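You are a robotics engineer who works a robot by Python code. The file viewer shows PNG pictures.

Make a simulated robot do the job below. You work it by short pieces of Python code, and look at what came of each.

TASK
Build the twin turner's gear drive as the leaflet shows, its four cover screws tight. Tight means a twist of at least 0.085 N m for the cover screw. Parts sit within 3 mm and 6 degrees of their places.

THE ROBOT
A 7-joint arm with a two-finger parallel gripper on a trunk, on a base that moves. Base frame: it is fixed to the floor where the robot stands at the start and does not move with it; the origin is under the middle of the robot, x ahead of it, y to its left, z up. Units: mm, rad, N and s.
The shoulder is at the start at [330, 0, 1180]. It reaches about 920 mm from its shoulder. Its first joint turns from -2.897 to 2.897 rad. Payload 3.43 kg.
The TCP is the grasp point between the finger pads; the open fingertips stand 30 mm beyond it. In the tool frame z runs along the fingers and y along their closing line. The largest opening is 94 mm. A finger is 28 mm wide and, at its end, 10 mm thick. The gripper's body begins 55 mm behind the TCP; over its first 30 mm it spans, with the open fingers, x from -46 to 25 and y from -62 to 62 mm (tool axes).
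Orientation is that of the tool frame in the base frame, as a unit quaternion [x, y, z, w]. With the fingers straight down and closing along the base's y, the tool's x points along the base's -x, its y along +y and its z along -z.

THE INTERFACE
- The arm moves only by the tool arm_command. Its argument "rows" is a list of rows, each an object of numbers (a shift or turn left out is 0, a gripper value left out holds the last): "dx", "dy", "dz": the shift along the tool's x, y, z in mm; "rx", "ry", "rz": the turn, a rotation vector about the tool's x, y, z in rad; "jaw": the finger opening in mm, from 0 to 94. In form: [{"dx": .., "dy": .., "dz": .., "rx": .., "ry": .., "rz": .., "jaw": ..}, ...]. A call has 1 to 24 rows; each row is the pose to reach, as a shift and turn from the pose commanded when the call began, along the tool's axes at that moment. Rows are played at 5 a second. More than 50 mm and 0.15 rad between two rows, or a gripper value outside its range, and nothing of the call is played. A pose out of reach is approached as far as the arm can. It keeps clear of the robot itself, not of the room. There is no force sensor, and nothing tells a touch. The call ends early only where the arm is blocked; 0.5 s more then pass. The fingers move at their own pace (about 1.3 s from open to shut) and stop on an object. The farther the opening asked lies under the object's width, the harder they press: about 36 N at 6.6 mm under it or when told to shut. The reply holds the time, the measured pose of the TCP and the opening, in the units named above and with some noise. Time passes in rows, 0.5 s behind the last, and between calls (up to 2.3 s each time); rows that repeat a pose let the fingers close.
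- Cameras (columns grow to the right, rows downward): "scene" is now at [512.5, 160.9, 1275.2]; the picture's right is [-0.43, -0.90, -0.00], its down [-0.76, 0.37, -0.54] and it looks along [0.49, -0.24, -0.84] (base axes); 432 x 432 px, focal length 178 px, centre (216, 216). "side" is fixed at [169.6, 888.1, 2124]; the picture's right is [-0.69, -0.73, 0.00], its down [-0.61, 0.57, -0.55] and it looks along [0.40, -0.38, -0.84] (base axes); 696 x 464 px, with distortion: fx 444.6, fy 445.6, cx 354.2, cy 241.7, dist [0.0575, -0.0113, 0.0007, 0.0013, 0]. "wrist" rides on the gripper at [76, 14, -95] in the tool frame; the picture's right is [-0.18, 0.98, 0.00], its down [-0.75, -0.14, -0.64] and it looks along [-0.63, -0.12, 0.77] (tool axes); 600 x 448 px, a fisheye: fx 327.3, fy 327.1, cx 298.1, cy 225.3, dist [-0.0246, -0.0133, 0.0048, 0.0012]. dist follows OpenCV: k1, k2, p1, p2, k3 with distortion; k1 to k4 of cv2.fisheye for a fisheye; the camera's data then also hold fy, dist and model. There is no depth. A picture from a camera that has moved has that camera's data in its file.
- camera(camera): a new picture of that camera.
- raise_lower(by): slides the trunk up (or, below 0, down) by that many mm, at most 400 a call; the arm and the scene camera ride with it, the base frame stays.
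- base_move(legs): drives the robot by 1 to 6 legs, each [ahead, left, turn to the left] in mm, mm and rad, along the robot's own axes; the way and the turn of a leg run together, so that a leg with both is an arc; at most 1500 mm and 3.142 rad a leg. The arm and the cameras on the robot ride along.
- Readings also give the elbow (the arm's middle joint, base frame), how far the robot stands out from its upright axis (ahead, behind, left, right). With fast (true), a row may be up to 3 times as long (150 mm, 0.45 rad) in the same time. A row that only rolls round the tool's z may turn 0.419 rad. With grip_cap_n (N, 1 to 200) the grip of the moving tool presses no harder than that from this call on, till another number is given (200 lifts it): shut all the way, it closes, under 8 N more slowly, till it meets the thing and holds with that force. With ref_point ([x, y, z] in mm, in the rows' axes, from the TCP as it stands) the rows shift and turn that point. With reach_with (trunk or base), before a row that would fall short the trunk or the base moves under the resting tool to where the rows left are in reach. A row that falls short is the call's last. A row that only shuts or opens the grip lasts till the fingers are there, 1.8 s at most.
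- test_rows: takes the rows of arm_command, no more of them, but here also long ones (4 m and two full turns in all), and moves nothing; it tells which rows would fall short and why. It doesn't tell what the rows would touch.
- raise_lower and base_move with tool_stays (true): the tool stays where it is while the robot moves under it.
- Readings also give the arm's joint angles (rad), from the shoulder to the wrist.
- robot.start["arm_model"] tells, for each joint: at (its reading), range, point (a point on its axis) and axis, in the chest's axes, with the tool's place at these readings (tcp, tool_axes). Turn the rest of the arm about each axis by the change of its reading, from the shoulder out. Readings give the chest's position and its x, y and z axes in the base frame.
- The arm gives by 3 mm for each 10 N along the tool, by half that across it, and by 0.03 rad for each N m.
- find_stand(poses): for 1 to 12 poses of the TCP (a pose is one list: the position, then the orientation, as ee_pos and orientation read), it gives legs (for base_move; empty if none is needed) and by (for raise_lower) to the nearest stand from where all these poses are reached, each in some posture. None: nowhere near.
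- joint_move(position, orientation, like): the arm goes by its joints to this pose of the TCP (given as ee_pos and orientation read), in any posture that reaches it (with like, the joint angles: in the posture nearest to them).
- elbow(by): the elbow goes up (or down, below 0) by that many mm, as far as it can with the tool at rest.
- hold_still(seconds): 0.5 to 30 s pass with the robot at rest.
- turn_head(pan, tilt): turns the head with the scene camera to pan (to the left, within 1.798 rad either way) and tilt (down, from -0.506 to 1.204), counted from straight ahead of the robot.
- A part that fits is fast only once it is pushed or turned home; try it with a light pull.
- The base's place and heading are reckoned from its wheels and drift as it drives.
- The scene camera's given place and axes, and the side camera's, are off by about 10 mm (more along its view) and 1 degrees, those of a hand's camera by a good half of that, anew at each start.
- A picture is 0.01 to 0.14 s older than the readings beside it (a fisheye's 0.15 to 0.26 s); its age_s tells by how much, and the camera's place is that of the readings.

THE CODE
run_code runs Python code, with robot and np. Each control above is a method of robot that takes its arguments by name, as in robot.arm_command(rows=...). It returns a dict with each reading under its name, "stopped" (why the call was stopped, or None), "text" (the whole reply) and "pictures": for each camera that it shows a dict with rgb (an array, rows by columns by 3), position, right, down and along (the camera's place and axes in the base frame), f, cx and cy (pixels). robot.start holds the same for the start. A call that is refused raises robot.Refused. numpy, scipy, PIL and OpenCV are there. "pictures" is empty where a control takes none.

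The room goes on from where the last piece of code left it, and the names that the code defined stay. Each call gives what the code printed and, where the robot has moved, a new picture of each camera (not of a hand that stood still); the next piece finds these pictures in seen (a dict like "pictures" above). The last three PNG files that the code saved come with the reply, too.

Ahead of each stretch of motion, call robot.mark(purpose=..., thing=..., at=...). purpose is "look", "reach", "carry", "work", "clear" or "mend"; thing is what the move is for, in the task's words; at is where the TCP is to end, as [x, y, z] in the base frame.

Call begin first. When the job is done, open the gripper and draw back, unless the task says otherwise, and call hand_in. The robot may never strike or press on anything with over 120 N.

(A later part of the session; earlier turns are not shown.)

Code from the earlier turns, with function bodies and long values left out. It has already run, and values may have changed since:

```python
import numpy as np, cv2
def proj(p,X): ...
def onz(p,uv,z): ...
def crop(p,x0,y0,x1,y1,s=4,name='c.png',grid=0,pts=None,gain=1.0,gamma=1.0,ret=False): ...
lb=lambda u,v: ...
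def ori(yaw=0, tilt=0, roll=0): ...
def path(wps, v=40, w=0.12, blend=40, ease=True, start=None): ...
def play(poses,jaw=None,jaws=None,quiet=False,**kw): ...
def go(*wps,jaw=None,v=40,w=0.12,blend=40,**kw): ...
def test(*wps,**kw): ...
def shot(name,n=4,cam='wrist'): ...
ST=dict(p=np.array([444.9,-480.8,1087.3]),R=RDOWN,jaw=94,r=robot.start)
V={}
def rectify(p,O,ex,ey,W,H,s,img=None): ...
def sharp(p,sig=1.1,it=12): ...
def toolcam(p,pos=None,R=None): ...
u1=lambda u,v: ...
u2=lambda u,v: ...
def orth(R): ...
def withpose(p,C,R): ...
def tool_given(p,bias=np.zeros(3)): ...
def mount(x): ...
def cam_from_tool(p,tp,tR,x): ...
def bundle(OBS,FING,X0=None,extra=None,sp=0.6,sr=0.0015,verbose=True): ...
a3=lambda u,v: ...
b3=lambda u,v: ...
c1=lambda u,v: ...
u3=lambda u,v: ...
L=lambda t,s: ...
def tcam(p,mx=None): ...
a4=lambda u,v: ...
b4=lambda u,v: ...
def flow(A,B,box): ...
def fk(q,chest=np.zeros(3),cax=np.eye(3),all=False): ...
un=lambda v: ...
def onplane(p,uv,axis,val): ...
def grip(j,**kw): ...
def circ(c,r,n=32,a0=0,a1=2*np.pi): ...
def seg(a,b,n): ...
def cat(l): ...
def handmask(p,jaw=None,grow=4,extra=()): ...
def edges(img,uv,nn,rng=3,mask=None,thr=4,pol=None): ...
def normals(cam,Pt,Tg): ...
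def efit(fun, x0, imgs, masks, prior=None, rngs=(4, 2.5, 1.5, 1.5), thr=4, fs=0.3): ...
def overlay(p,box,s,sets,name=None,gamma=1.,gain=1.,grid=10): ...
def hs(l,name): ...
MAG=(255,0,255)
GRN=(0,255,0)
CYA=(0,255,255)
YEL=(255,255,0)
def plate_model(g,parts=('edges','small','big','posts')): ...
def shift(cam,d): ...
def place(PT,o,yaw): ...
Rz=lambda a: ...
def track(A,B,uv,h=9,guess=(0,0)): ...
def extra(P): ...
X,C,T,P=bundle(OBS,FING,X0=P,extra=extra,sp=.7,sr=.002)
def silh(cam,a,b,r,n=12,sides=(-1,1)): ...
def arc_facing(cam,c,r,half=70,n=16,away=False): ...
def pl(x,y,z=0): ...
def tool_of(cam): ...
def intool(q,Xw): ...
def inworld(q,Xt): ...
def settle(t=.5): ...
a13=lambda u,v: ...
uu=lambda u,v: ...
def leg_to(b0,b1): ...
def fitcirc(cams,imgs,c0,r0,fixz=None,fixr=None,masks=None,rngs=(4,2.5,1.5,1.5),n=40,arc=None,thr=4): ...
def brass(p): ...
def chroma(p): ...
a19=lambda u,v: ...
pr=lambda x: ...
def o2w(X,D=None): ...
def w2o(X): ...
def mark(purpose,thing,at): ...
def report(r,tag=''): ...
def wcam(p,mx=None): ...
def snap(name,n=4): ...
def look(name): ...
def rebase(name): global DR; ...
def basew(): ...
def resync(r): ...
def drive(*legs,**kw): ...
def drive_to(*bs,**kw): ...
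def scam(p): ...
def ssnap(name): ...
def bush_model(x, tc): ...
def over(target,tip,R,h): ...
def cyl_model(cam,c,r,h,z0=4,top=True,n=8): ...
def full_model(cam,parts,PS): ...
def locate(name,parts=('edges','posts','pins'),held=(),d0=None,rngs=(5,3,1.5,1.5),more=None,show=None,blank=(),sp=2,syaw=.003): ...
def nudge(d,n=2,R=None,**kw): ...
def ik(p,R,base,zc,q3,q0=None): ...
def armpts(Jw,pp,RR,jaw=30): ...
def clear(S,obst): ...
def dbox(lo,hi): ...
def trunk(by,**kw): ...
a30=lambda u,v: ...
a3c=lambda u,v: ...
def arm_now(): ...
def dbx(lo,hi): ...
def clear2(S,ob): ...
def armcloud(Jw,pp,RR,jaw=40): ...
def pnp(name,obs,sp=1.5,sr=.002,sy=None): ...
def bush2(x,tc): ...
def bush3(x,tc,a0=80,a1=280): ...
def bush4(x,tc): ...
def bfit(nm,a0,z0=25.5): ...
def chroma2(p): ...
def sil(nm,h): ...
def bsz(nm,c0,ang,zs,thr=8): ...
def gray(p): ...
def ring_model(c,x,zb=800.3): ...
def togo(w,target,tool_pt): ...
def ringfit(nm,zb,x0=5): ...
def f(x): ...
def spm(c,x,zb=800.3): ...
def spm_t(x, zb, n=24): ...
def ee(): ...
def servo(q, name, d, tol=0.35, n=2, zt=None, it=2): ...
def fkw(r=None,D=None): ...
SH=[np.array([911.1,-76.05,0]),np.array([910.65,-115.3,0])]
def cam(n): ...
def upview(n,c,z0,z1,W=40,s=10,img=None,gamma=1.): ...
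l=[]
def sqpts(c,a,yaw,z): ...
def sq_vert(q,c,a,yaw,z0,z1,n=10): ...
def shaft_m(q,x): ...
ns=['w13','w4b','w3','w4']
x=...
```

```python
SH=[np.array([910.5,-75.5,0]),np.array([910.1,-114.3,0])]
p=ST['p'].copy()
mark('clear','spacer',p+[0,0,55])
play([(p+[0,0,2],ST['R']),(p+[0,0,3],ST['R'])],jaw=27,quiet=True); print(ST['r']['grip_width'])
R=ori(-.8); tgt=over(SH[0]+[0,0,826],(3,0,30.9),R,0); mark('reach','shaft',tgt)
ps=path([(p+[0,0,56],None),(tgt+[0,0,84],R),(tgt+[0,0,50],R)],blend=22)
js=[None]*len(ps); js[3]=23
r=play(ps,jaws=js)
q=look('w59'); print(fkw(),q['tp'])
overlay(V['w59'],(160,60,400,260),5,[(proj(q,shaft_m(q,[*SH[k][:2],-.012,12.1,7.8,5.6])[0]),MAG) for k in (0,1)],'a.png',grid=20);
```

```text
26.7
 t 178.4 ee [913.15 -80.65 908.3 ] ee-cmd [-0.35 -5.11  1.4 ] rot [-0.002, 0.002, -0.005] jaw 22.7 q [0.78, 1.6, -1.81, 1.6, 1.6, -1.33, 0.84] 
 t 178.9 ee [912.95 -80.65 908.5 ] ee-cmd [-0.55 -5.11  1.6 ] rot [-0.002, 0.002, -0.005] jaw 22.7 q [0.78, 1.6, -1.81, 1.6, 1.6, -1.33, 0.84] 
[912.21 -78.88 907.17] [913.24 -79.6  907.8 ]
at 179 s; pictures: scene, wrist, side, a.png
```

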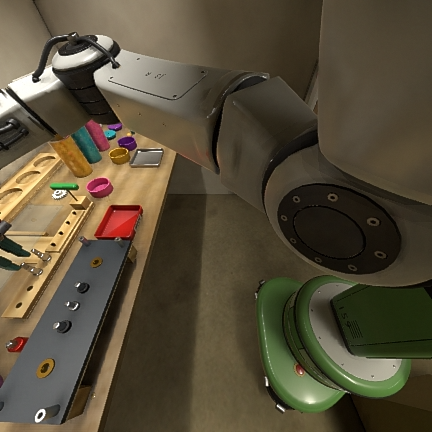

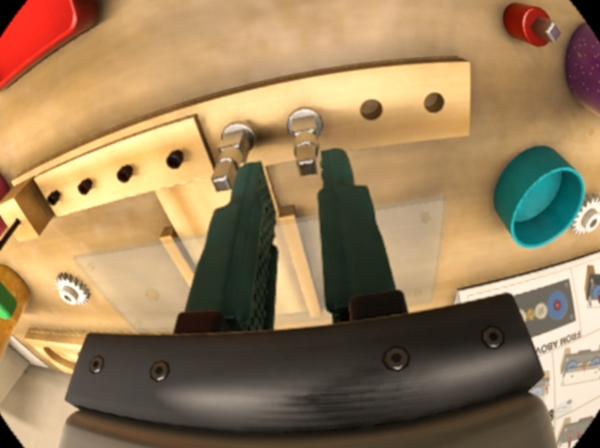

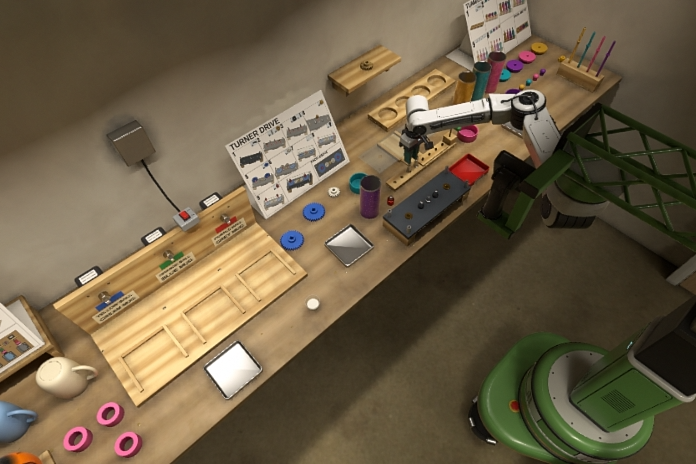

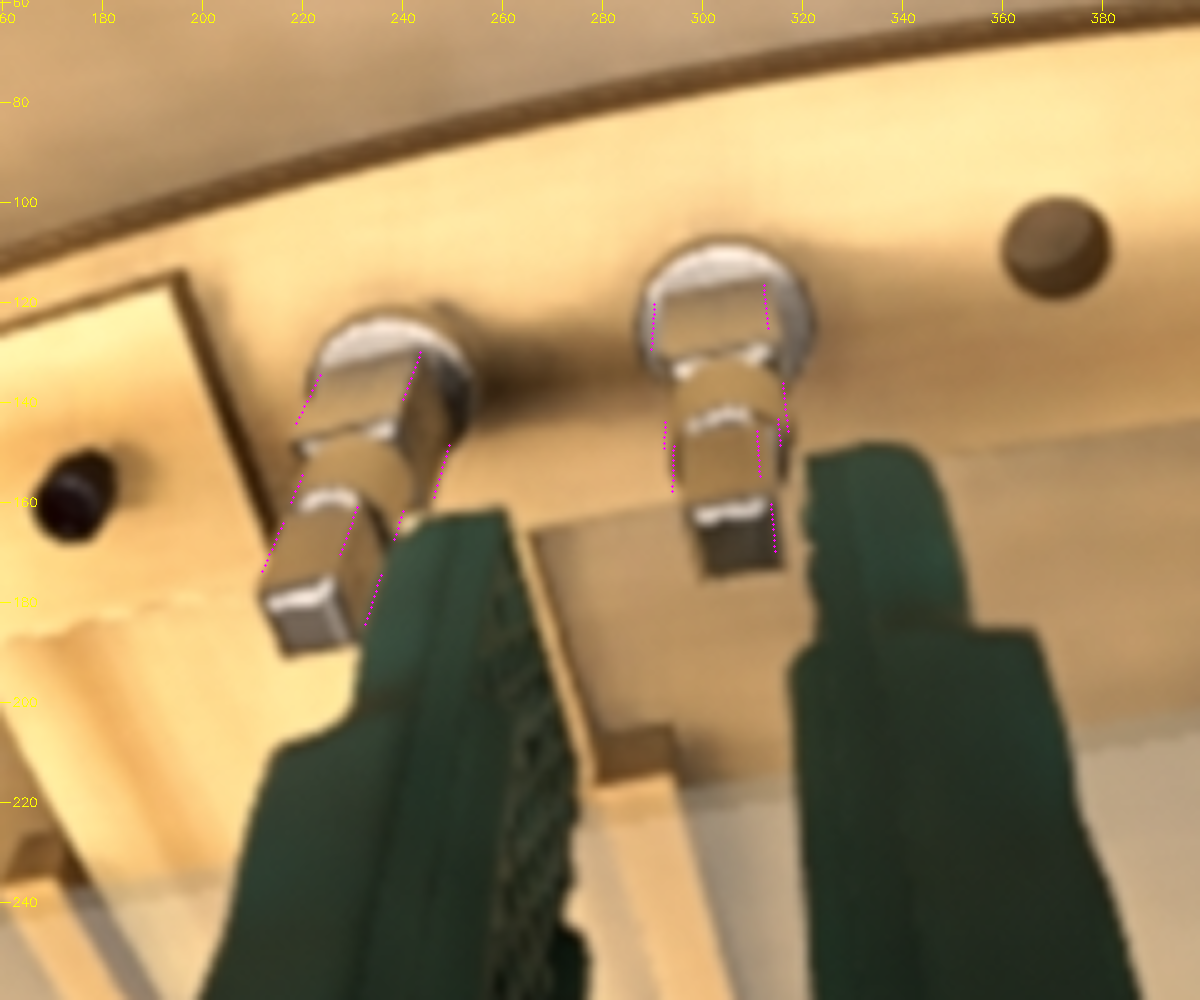

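```python
def sq_top(q,c,a,yaw,z,n=8,far=True,near=False):
    A=sqpts(c,a,yaw,z); L=[]
    for i in range(4):
        a0,a1=A[i],A[(i+1)%4]; m=(a0+a1)/2; nrm=m-np.array([c[0],c[1],z]); facing=nrm@(np.array(q['position'])-m)>0
        if (far and not facing) or (near and facing): L.append(seg(a0+(a1-a0)*.15,a1-(a1-a0)*.15,n))
    return cat(L)
def shaft_m2(q,c,g):
    yaw,zt,zc,rc=g
    return cat([shaft_m(q,[*c,yaw,12.1,7.8,5.6]),sq_top(q,c,7.8,yaw,zt),arc_facing(q,(*c,zc),rc,100,24)])
ns=['w59','w13','w3','w4']; qs=[cam(n) for n in ns]
def F(x):
    out=[]
    for i,q in enumerate(qs):
        qq=shift(q,np.r_[x[8+3*(i-1):8+3*i],0,0,0]) if i else q
        out.append((qq,*cat([shaft_m2(q,x[0:2],x[4:8]),shaft_m2(q,x[2:4],x[4:8])])))
    return out
x,info=efit(F,np.r_[910.5,-74.8,910.1,-114,-.012,870.5,822,9.6,np.zeros(9)],[V[n]['f32'] for n in ns],[handmask(V[n]) for n in ns],rngs=(3,2,1.5,1.2),prior=lambda x:x[8:]/np.tile([1,1,.6],3))
print(x,info['n'],info['med'],info['sd'][:8]); XS=x
f=F(x)
hs([overlay(V['w59'],(200,95,330,200),7,[(proj(f[0][0],f[0][1]),MAG)]),overlay(V['w13'],(80,150,240,290),6,[(proj(f[1][0],f[1][1]),MAG)])],'a.png')
print(intool(q,[*x[:2],826]),intool(q,[*x[:2],870]))
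```

```text
[ 908.9   -74.35  908.97 -113.59   -0.01  872.15  826.61    9.67   -1.16    0.53    1.12   -1.23    0.86    1.4    -0.91    0.21    1.04] [169, 180, 206, 210] [0.44, 0.2, 0.18, 0.19] [0.14 0.04 0.14 0.1  0.   0.26 0.34 0.03]
[ 4.3   5.25 81.8 ] [ 4.38  5.2  37.8 ]
at 179 s; pictures: a.png
```

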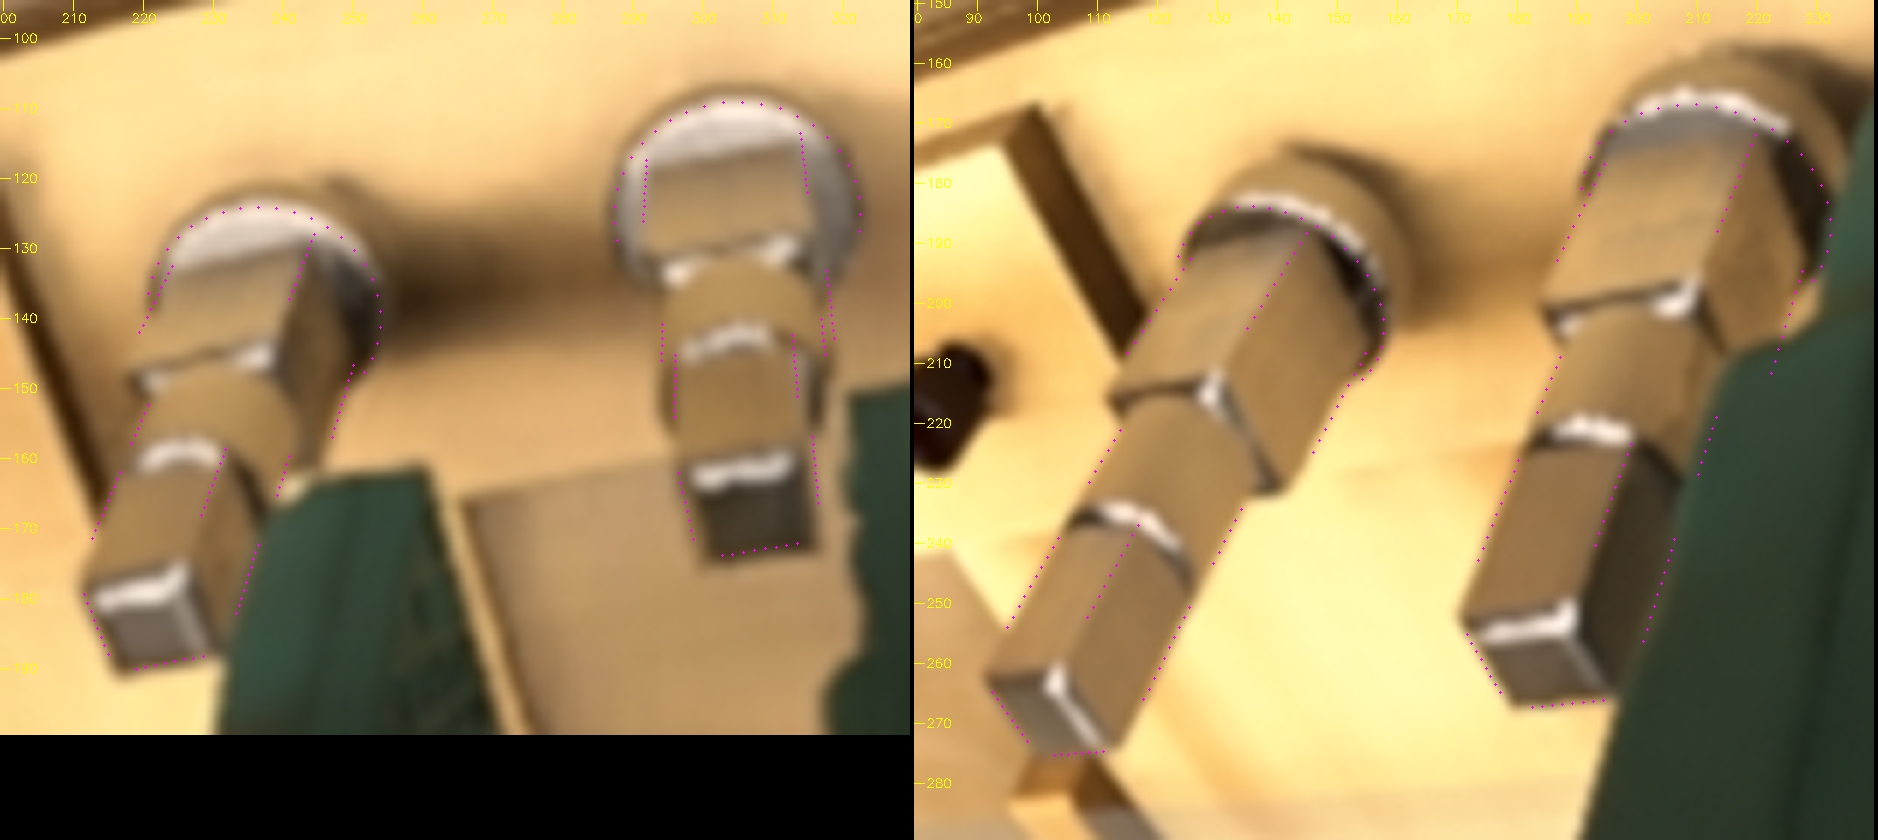

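```python
f0=fkw(V['w59']['r']); d=togo(q,(909.3,-74.35,829.5),(3,0,30.9)); print(d)
p=ST['p'].copy(); mark('reach','shaft',q['tp']+d)
go((p+[d[0],d[1],-14],None),(p+d,None),v=22,blend=8); print('miss',fkw()-(f0+d))
m=fkw()-(f0+d)
if abs(m[1])<1.2:
    r=grip(0); print('after grip',fkw()-(f0+d))
q=snap('w60'); print(fkw())
crop(V['w60'],200,100,400,300,5,'a.png',grid=20,gamma=.8)
```

```text
[ -0.89   5.23 -47.4 ]
 t 180.1 ee [912.64 -74.93 859.6 ] ee-cmd [ 0.03 -4.62  0.1 ] rot [-0.002, 0.002, -0.005] jaw 22.7 q [0.75, 1.52, -1.87, 1.56, 1.53, -1.28, 0.84] 
miss [ 1.81 -1.26  1.57]
[913.13 -74.91 861.33]
at 180 s; pictures: scene, wrist, side, a.png
```

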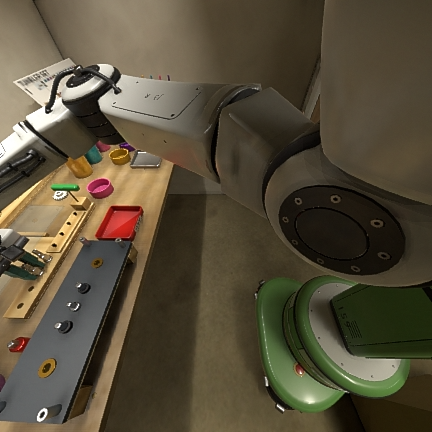

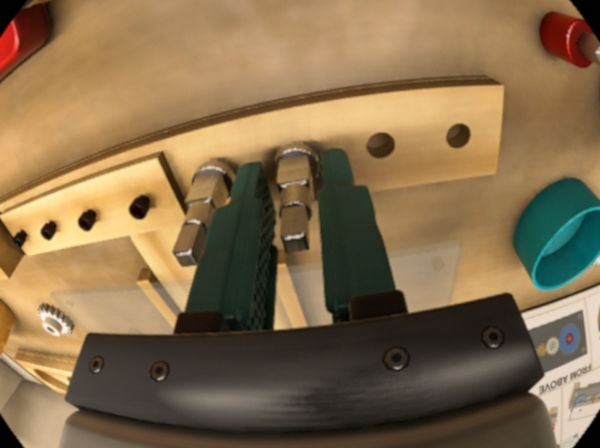

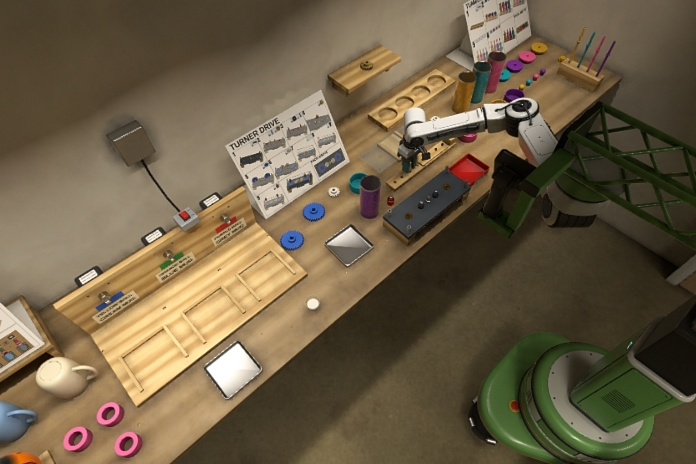

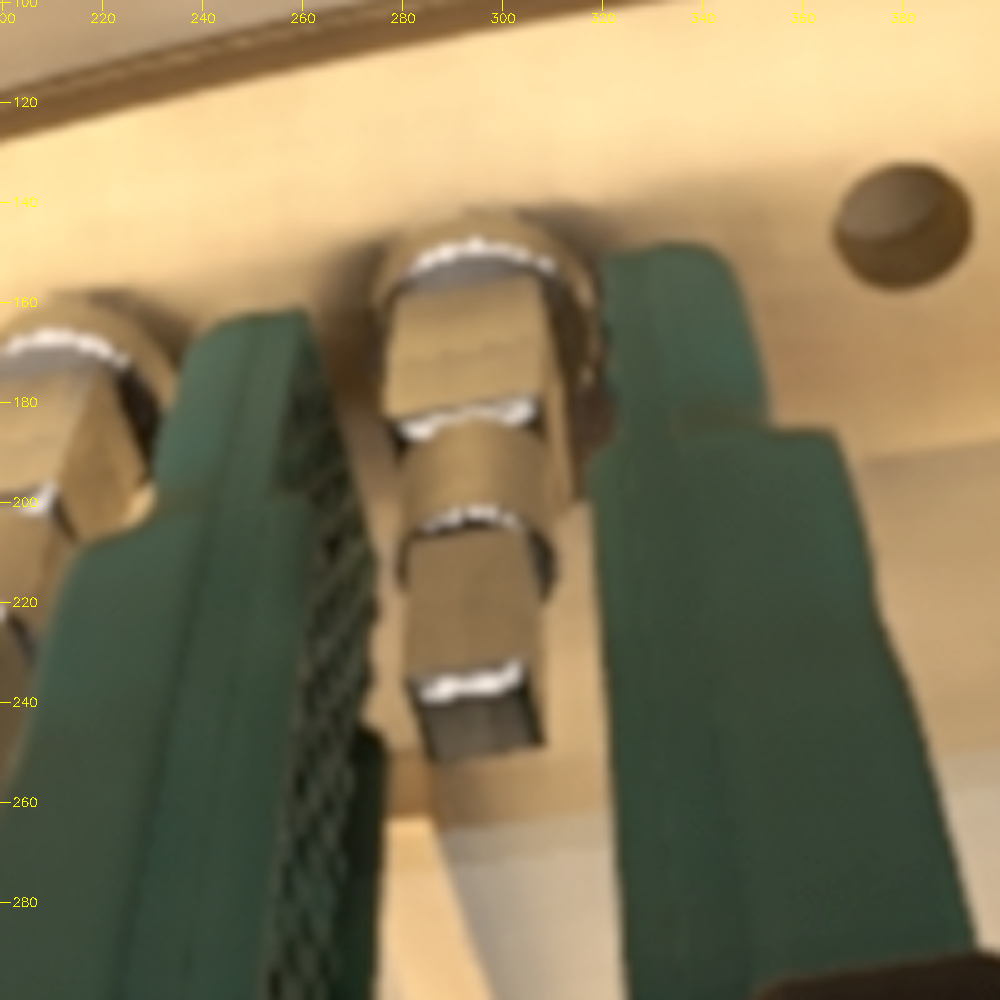

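```python
p=ST['p'].copy()
r=play([(p+[0,.9,-.8],ST['R']),(p+[0,.9,-.8],ST['R'])],jaws=[None,0]); print(fkw())
q=snap('w61')
crop(V['w61'],200,100,400,300,5,'a.png',grid=20,gamma=.8)
```

```text
t 181.0 ee [913.17 -74.15 861.1 ] ee-cmd [ 0.56 -4.73  2.4 ] rot [-0.002, 0.002, -0.005] jaw 11.0 q [0.75, 1.52, -1.87, 1.56, 1.52, -1.28, 0.85] 
[911.65 -73.53 859.86]
at 181 s; pictures: scene, wrist, side, a.png
```

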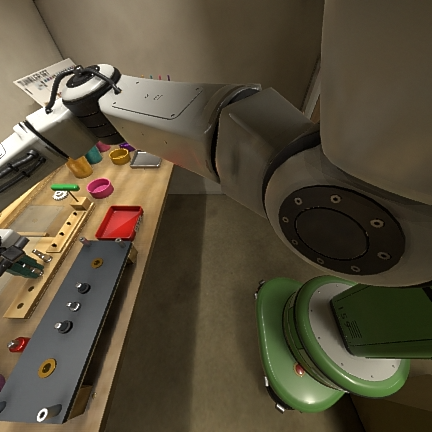

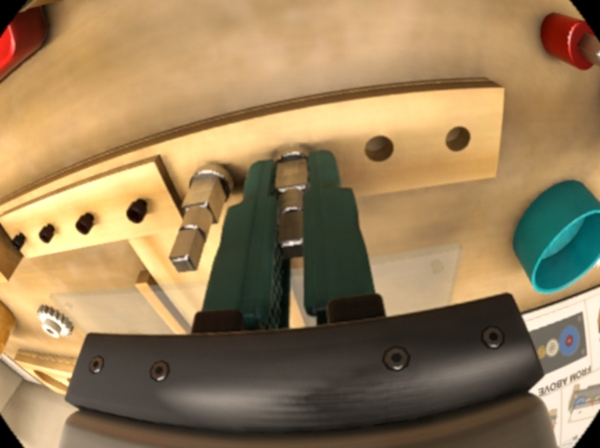

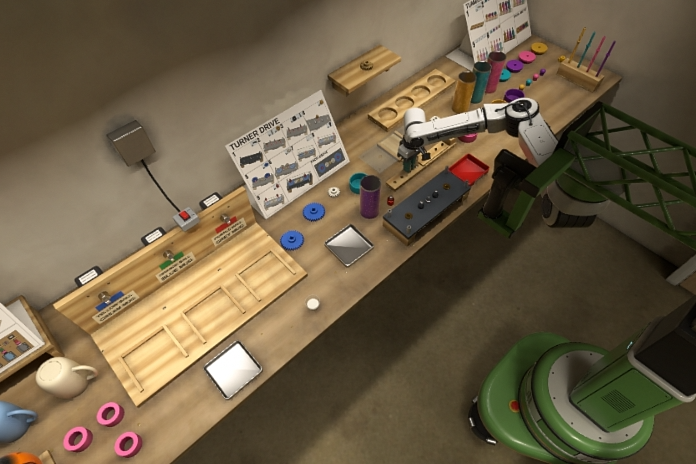

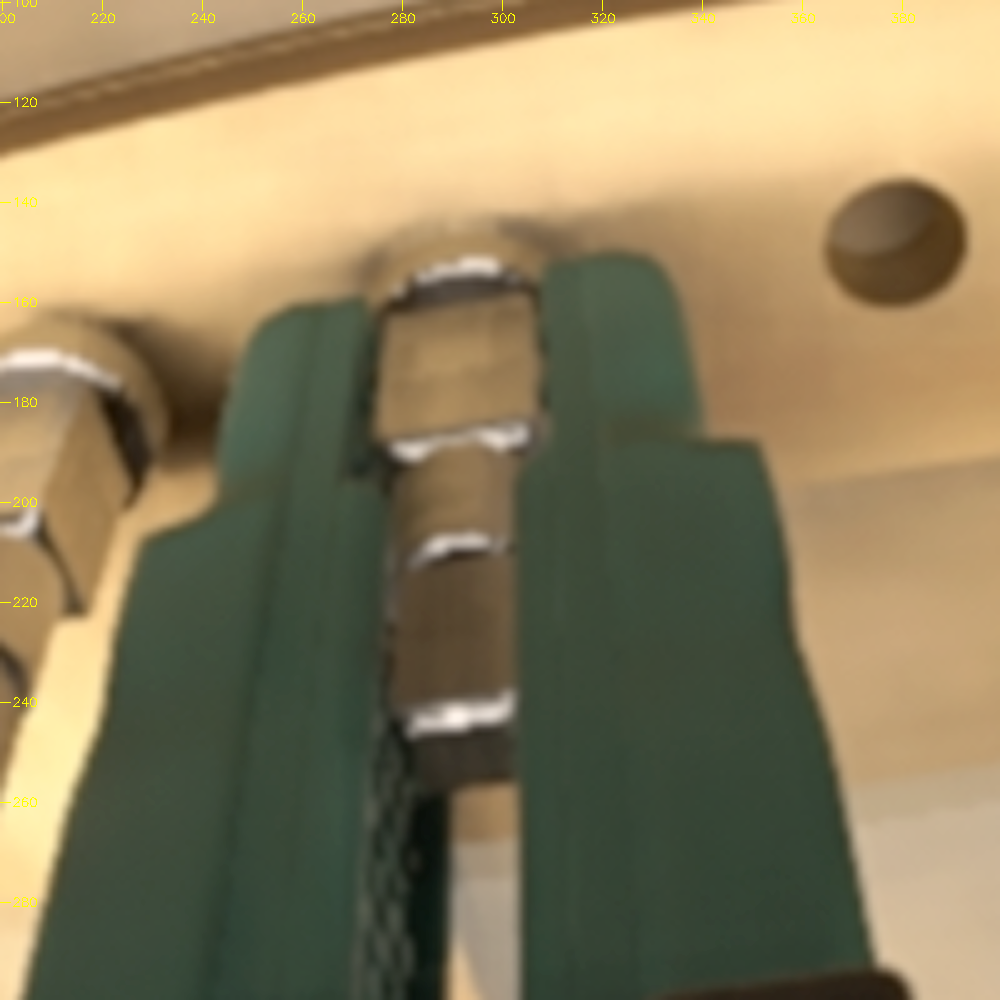

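```python
p=ST['p'].copy(); R=ST['R']
tgt=over(pl(0,100,4),(3.5,0,60),R,4)+[0,3,-1]
mark('carry','shaft',over(pl(0,100,4),(3.5,0,42),R,0))
a=[(p+[0,0,z],R) for z in (3,9,18,32)]
b=path([(p+[0,0,112],R),(tgt+[0,0,42],R),(tgt,R)],blend=35,start=a[-1])
r=play(a+b)
look('w62'); HSH=[((-8,15),(-10,10),(30,62))]
q=locate('w62',('edges','posts','pins'),held=HSH,sp=4); print(fkw())
print('bush in tool',intool(q,pl(0,100,4)))
crop(sharp(V['w62']),240,100,350,270,6,'a.png',grid=10,gamma=.8)
```

```text
t 184.5 ee [743.32 113.02 928.7 ] ee-cmd [-0.64 -2.16 -0.  ] rot [-0.002, 0.002, -0.005] jaw 10.9 q [0.66, 1.65, -1.82, 2.24, 1.48, -1.33, 1.61] 
 t 185.0 ee [743.32 112.92 928.9 ] ee-cmd [-0.64 -2.26  0.2 ] rot [0.0, 0.002, -0.005] jaw 10.9 q [0.66, 1.65, -1.82, 2.24, 1.48, -1.33, 1.6] 
w62 located: shift [-1.05  0.09  0.03] [-0.0021, -0.0037, 0.0016] n [258] med [0.25] sd [0.13 0.1  0.1 ] tool-cmd [-1.32 -2.19  0.29]
[743.43 112.51 929.46]
bush in tool [ 2.27 -0.74 63.29]
at 185 s; pictures: scene, wrist, side, a.png
```

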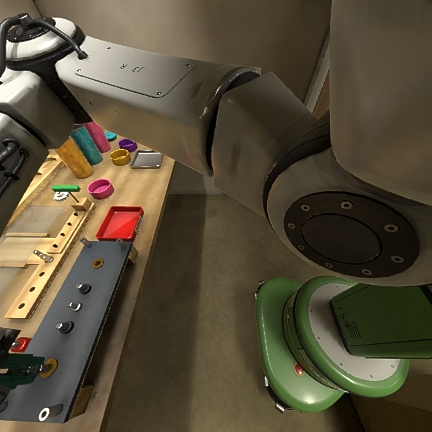

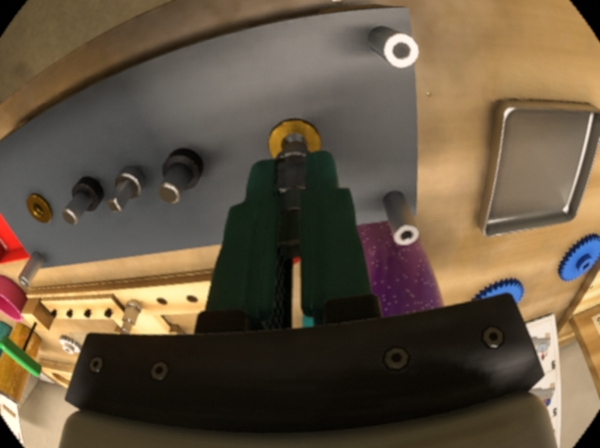

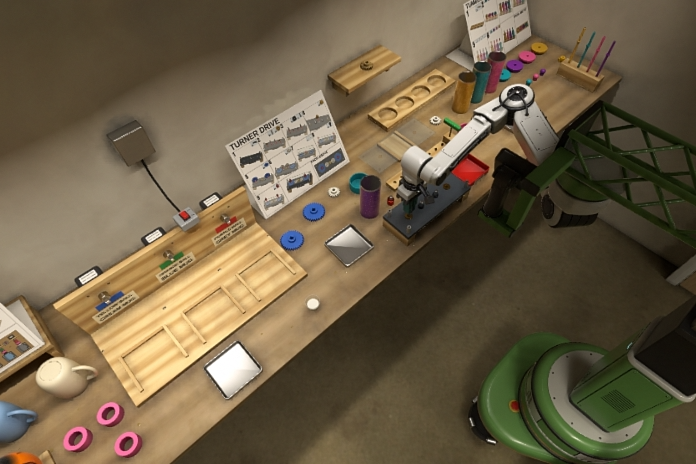

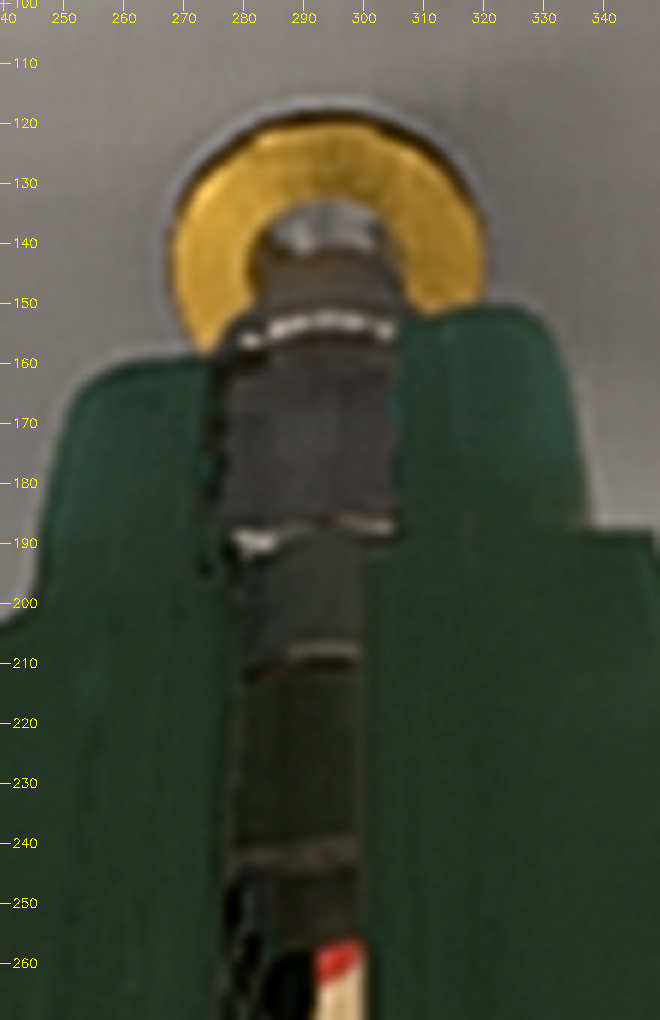

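```python
q=cam('w60')
H1=onz(q,(380.3,145),816.6); H2=onz(q,(458.5,135.5),816.6); print(H1,H2)
ns=['w13','w3','w4','w59','w60','w61']; qs=[cam(n) for n in ns]
def F(x):
    out=[]
    for i,(n,q) in enumerate(zip(ns,qs)):
        qq=shift(q,np.r_[x[14+3*i:17+3*i],0,0,0])
        L=[shaft_m2(q,x[2:4],x[4:8])]
        if n not in ('w61',): L.append(shaft_m2(q,x[0:2],x[4:8]))
        if n in ('w59','w60','w61'): L+=[circ((x[8],x[9],x[12]),x[13],24),circ((x[10],x[11],x[12]),x[13],24)]
        if n in ('w13',): L+=[circ((x[10],x[11],x[12]),x[13],24)]
        out.append((qq,*cat(L)))
    return out
x0=np.r_[910.1,-74.9,910.1,-114,-.012,871,825.5,9.6,H1[:2],H2[:2],816.6,6.5,np.zeros(18)]; x0[14+9:14+12]=[1.1,-.5,-1.1]
sg=np.r_[[.4]*9,[1.5]*9]
x,info=efit(F,x0,[V[n]['f32'] for n in ns],[handmask(V[n]) for n in ns],rngs=(3,2,1.5,1.2),prior=lambda x:x[14:]/sg)
print(x[:14],info['n'],info['med'],info['sd'][:14]); print(x[14:].reshape(-1,3)); XS=x; f=F(x)
for i,n in enumerate(ns):
    qq=f[i][0]; qq['tp'],qq['tR']=tool_of(qq)
    if i>2: print(n,qq['tp'],fkw(V[n]['r']),'shaft0 collar top in tool',intool(qq,[*x[:2],x[6]]),'top',intool(qq,[*x[:2],x[5]]))
hs([overlay(V['w60'],(160,110,480,280),5,[(proj(f[4][0],f[4][1]),MAG)])],'a.png')
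hs([overlay(V['w61'],(160,110,480,280),5,[(proj(f[5][0],f[5][1]),MAG),(proj(f[5][0],shaft_m2(f[5][0],x[:2],x[4:8])[0]),GRN)])],'b.png')
```

```text
[908.57 -35.67 816.6 ] [908.73   3.26 816.6 ]
[ 909.71  -74.61  909.68 -113.58   -0.01  871.32  826.25    9.64  910.16  -35.61  910.25    3.55  815.25    6.55] [204, 209, 213, 201, 189, 145] [0.22, 0.19, 0.2, 0.25, 0.16, 0.15] [0.25 0.25 0.25 0.28 0.   0.26 0.31 0.03 0.31 0.24 0.31 0.26 0.48 0.02]
[[-0.04 -0.01  0.03]
 [-0.24  0.4   0.18]
 [ 0.15 -0.43 -0.02]
 [ 0.65 -0.11 -1.52]
 [ 0.72 -0.2   0.24]
 [ 0.5   0.77 -1.37]]
w59 [913.89 -79.71 906.28] [912.21 -78.88 907.17] shaft0 collar top in tool [ 4.15  5.1  80.03] top [ 4.22  5.05 34.96]
w60 [913.63 -75.15 860.18] [913.13 -74.91 861.33] shaft0 collar top in tool [ 3.89  0.42 33.93] top [  3.95   0.48 -11.14]
w61 [913.02 -73.96 858.35] [911.65 -73.53 859.86] shaft0 collar top in tool [ 3.23 -0.7  32.11] top [  3.33  -0.72 -12.96]
at 185 s; pictures: a.png, b.png
```

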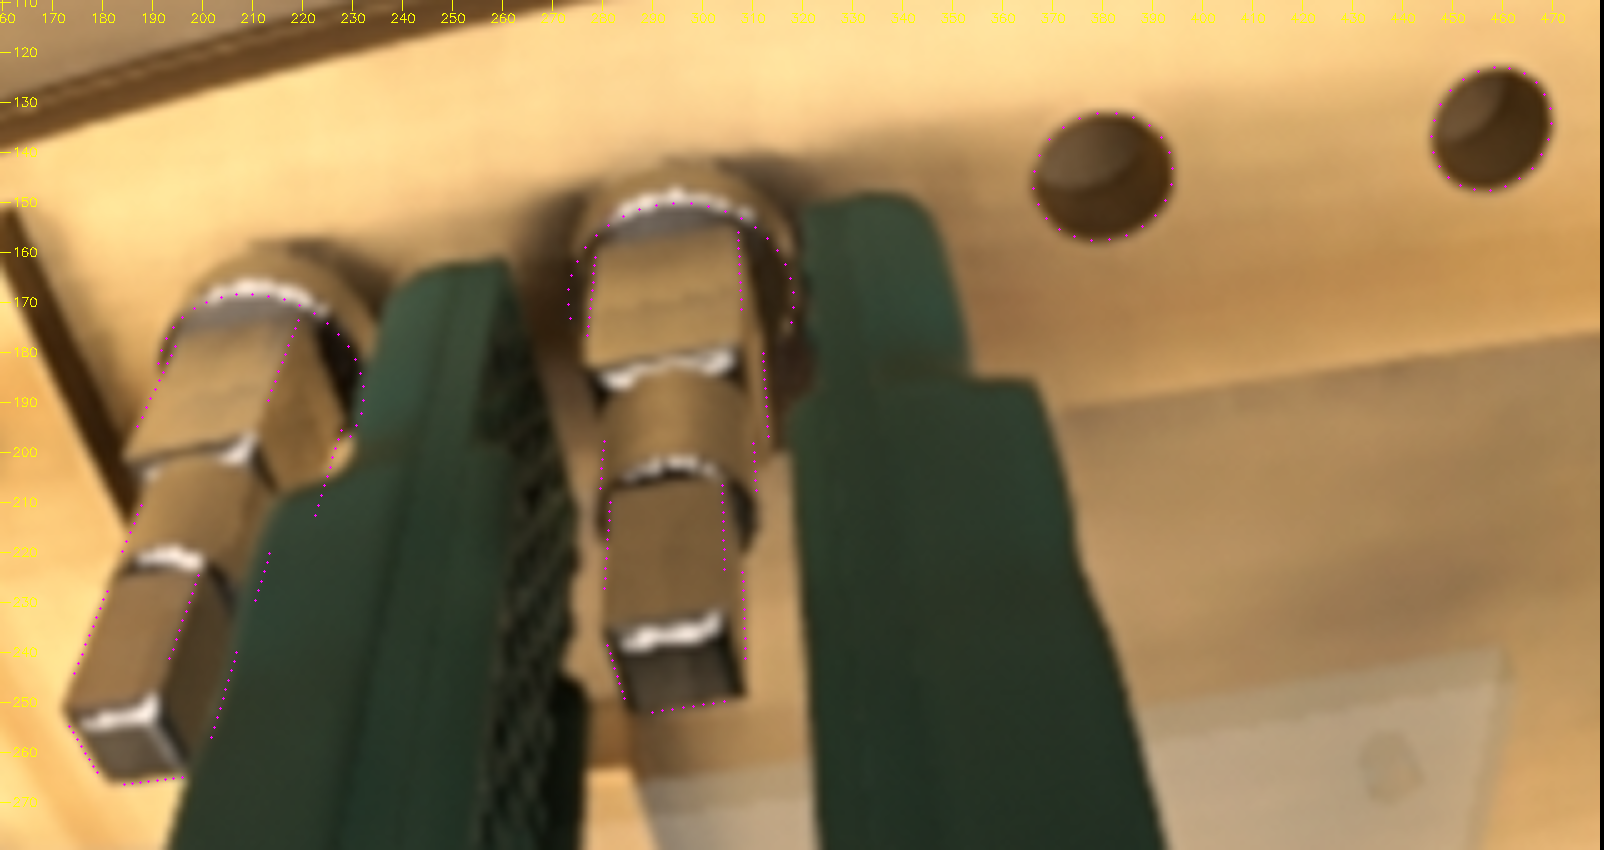

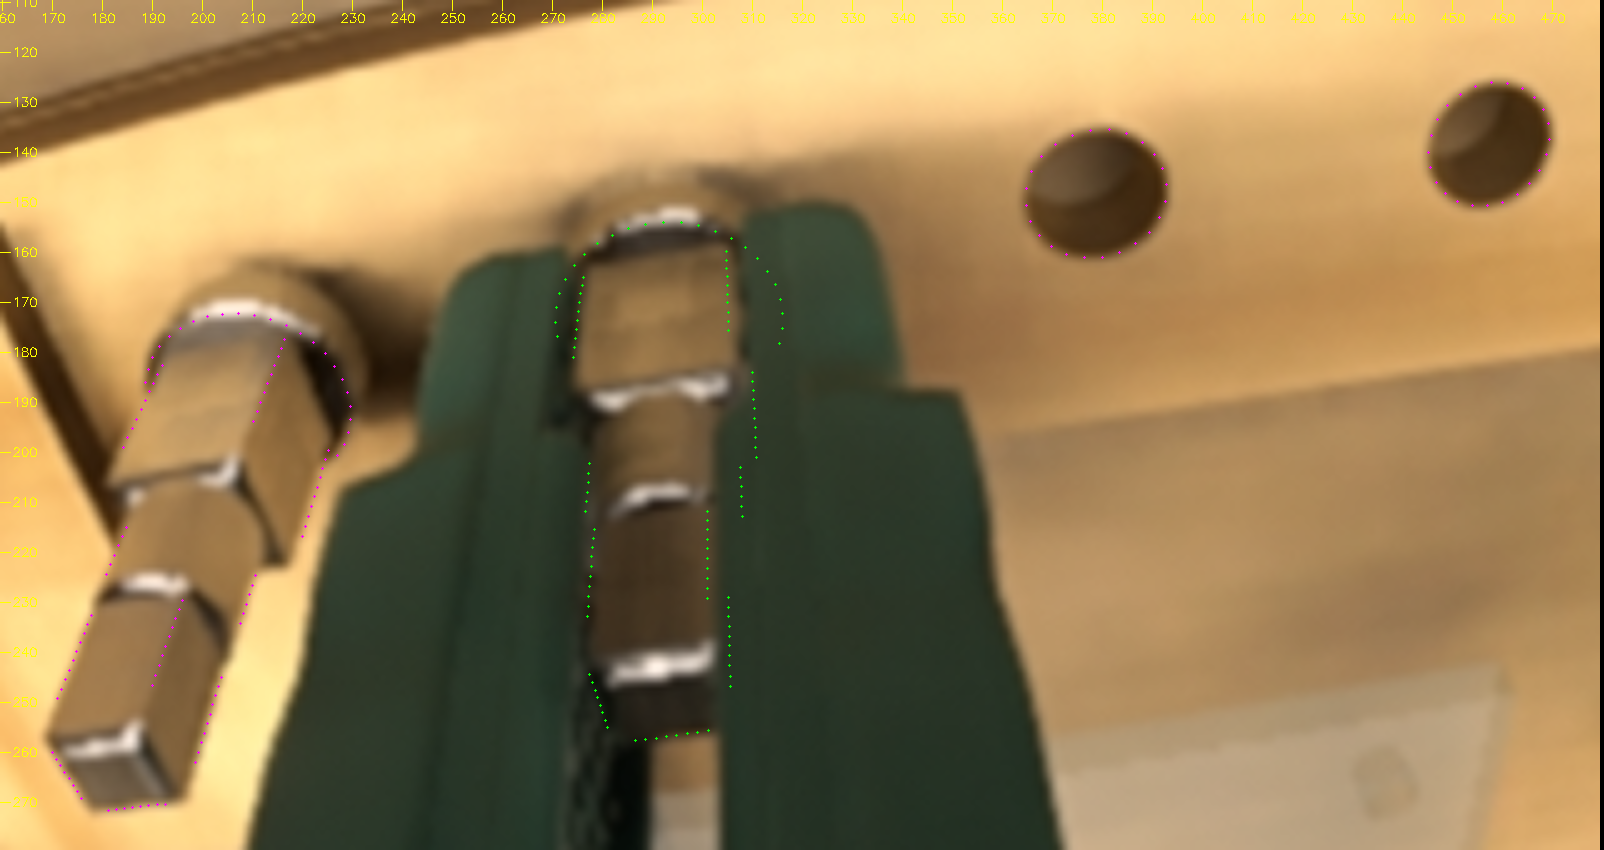

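```python
q=C['w62']; tc=tcam(V['w62'])
def flange(name,k,show=None):
    q=C[name]; c0=pl(0,k*100,0); mk=handmask(V[name],extra=[((-8,14),(-10,10),(30,42))],grow=2)
    def m(x): return cat([arc_facing(q,(x[0],x[1],861.7),x[2],50,16),arc_facing(q,(x[0],x[1],861.7+x[3]),x[2],120,40)])
    x,info=efit(lambda x:[(q,*m(x))],[c0[0],c0[1],13.5,4],[V[name]['f32']],[mk],rngs=(2,1.5,1.2),prior=lambda x:[(x[3]-4)/.3])
    print('flange',x,x[:2]-c0[:2],info['n'],info['med'],'tool',intool(q,[x[0],x[1],865.7])); return x,m(x)
x,m=flange('w62',1)
sets=[(proj(q,m[0]),MAG)]
for z,col in ((58,GRN),(40,CYA)):
    sets.append((proj(tc,arc_facing(tc,(3.25,-.2,z),5.9 if z>50 else 9.9,85,20)[0]),col))
sets.append((proj(tc,silh(tc,(3.25,-.2,45),(3.25,-.2,58),5.9,8)[0]),GRN))
overlay(sharp(V['w62']),(260,110,330,170),14,sets,'a.png',gamma=.8);
```

```text
flange [740.27 112.06  12.94   3.88] [-0.19 -0.17] [45] [0.18] tool [ 2.45 -0.91 63.29]
at 185 s; pictures: a.png
```

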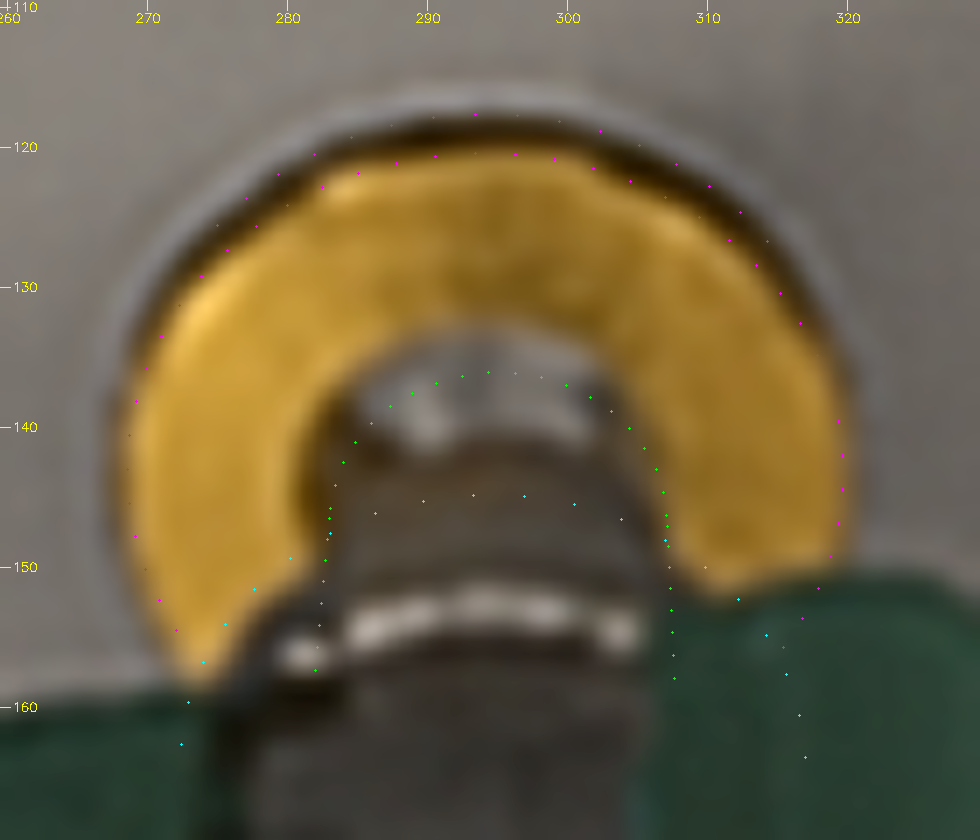

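```python
def insert(name,dxy,z1,steps,tol=.55,lagmax=2.5):
    # lower by z1 while shifting dxy; correct once by the joints; then go on by `steps` (mm, from there)
    goal=fkw(V[name]['r'])+np.r_[dxy,-z1]; p=ST['p'].copy(); R=ST['R']
    play([(p+np.r_[dxy,-z1*.5],R),(p+np.r_[dxy,-z1],R)],quiet=True); e=goal-fkw(); lag0=(fkw()-ST['p'])[2]; print('err',e,'lag',lag0)
    c=np.r_[e[:2]*(.8 if np.abs(e[:2]).max()>tol*.5 else 0),0]; p=ST['p'].copy()+c
    play([(p+[0,0,-z],R) for z in steps],quiet=True); e=goal-fkw(); lag=(fkw()-ST['p'])[2]-lag0; print('err',e,'lag',lag,'z',fkw()[2]); return lag,lag0
lag,lag0=insert('w62',[.8,-.7],6,(1,2.5,4.5,7,10))
if lag<2:
    p=ST['p'].copy(); play([(p+[0,0,-z],ST['R']) for z in (3,6,8.5,10)]); print(fkw(),(fkw()-ST['p'])[2]-lag0)
snap('w63'); crop(sharp(V['w63']),240,100,350,270,6,'a.png',grid=10,gamma=.8)
```

```text
err [-0.7  -0.08 -2.32] lag 3.071456495744542
err [-0.25  0.66  9.16] lag -1.4788707295981567 z 914.2964050591975
 t 188.1 ee [744.48 111.88 903.7 ] ee-cmd [ 0.29 -2.54  1.  ] rot [0.0, 0.004, -0.005] jaw 10.9 q [0.65, 1.61, -1.86, 2.22, 1.43, -1.31, 1.6] 
[744.98 110.87 905.03] -0.7466888460469363
at 188 s; pictures: scene, wrist, side, a.png
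```

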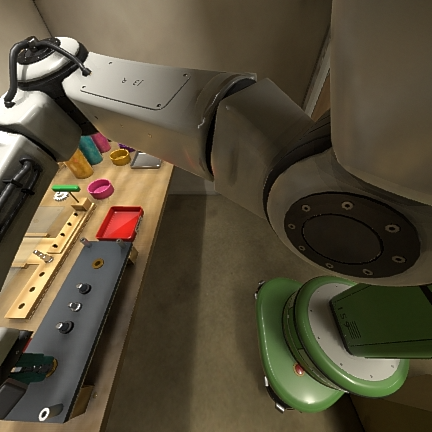

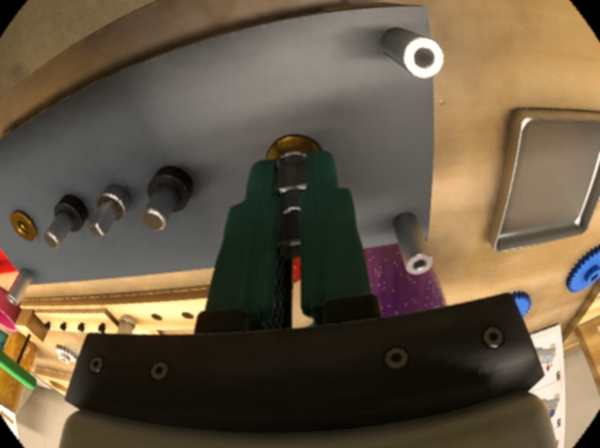

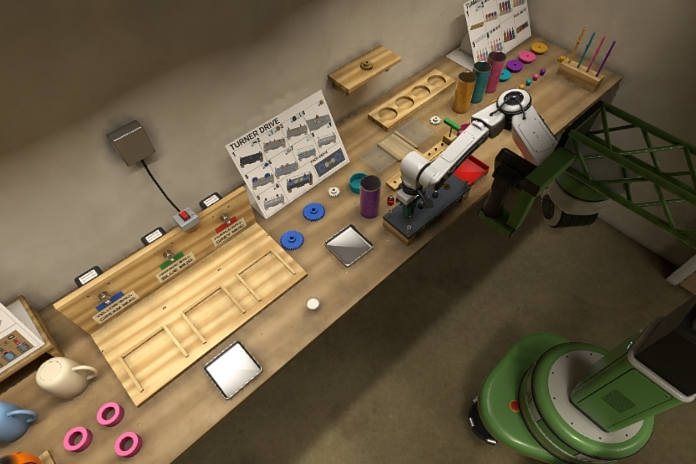

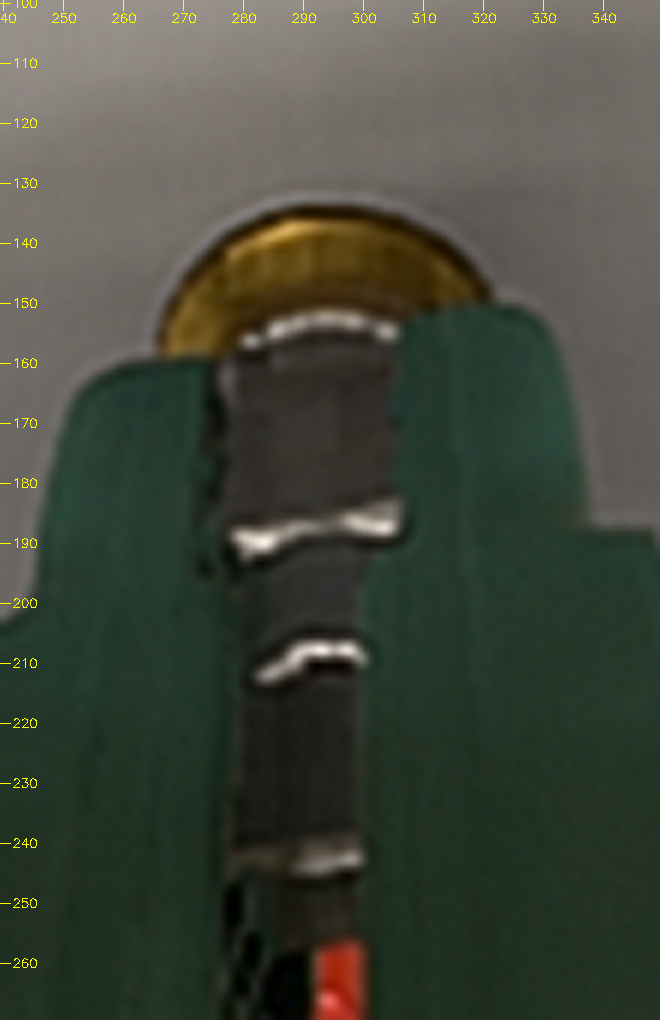

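```python
mark('work','shaft',fkw()+[0,0,-1])
p=ST['p'].copy(); play([(p+[0,0,-z],ST['R']) for z in (2,4,5.5)]); print(fkw(),(fkw()-ST['p'])[2])
snap('w64'); q=locate('w64',('edges','posts','pins'),held=HSH,sp=4); print(intool(q,pl(0,100,4)))
hs([crop(sharp(V[n]),250,120,340,270,6,ret=True,grid=10,gamma=.7) for n in ('w63','w64')],'a.png')
```

```text
t 188.9 ee [744.49 111.98 903.6 ] ee-cmd [ 0.29 -2.44  6.4 ] rot [-0.0, -0.002, -0.005] jaw 10.9 q [0.65, 1.61, -1.87, 2.22, 1.42, -1.31, 1.61] 
[744.27 112.07 904.2 ] 6.995116036393824
w64 located: shift [0.21 0.43 1.58] [-0.001, -0.0024, 0.0013] n [252] med [0.24] sd [0.09 0.08 0.09] tool-cmd [ 0.27 -2.19  7.72]
[ 4.14 -0.02 39.2 ]
at 189 s; pictures: scene, wrist, side, a.png
```

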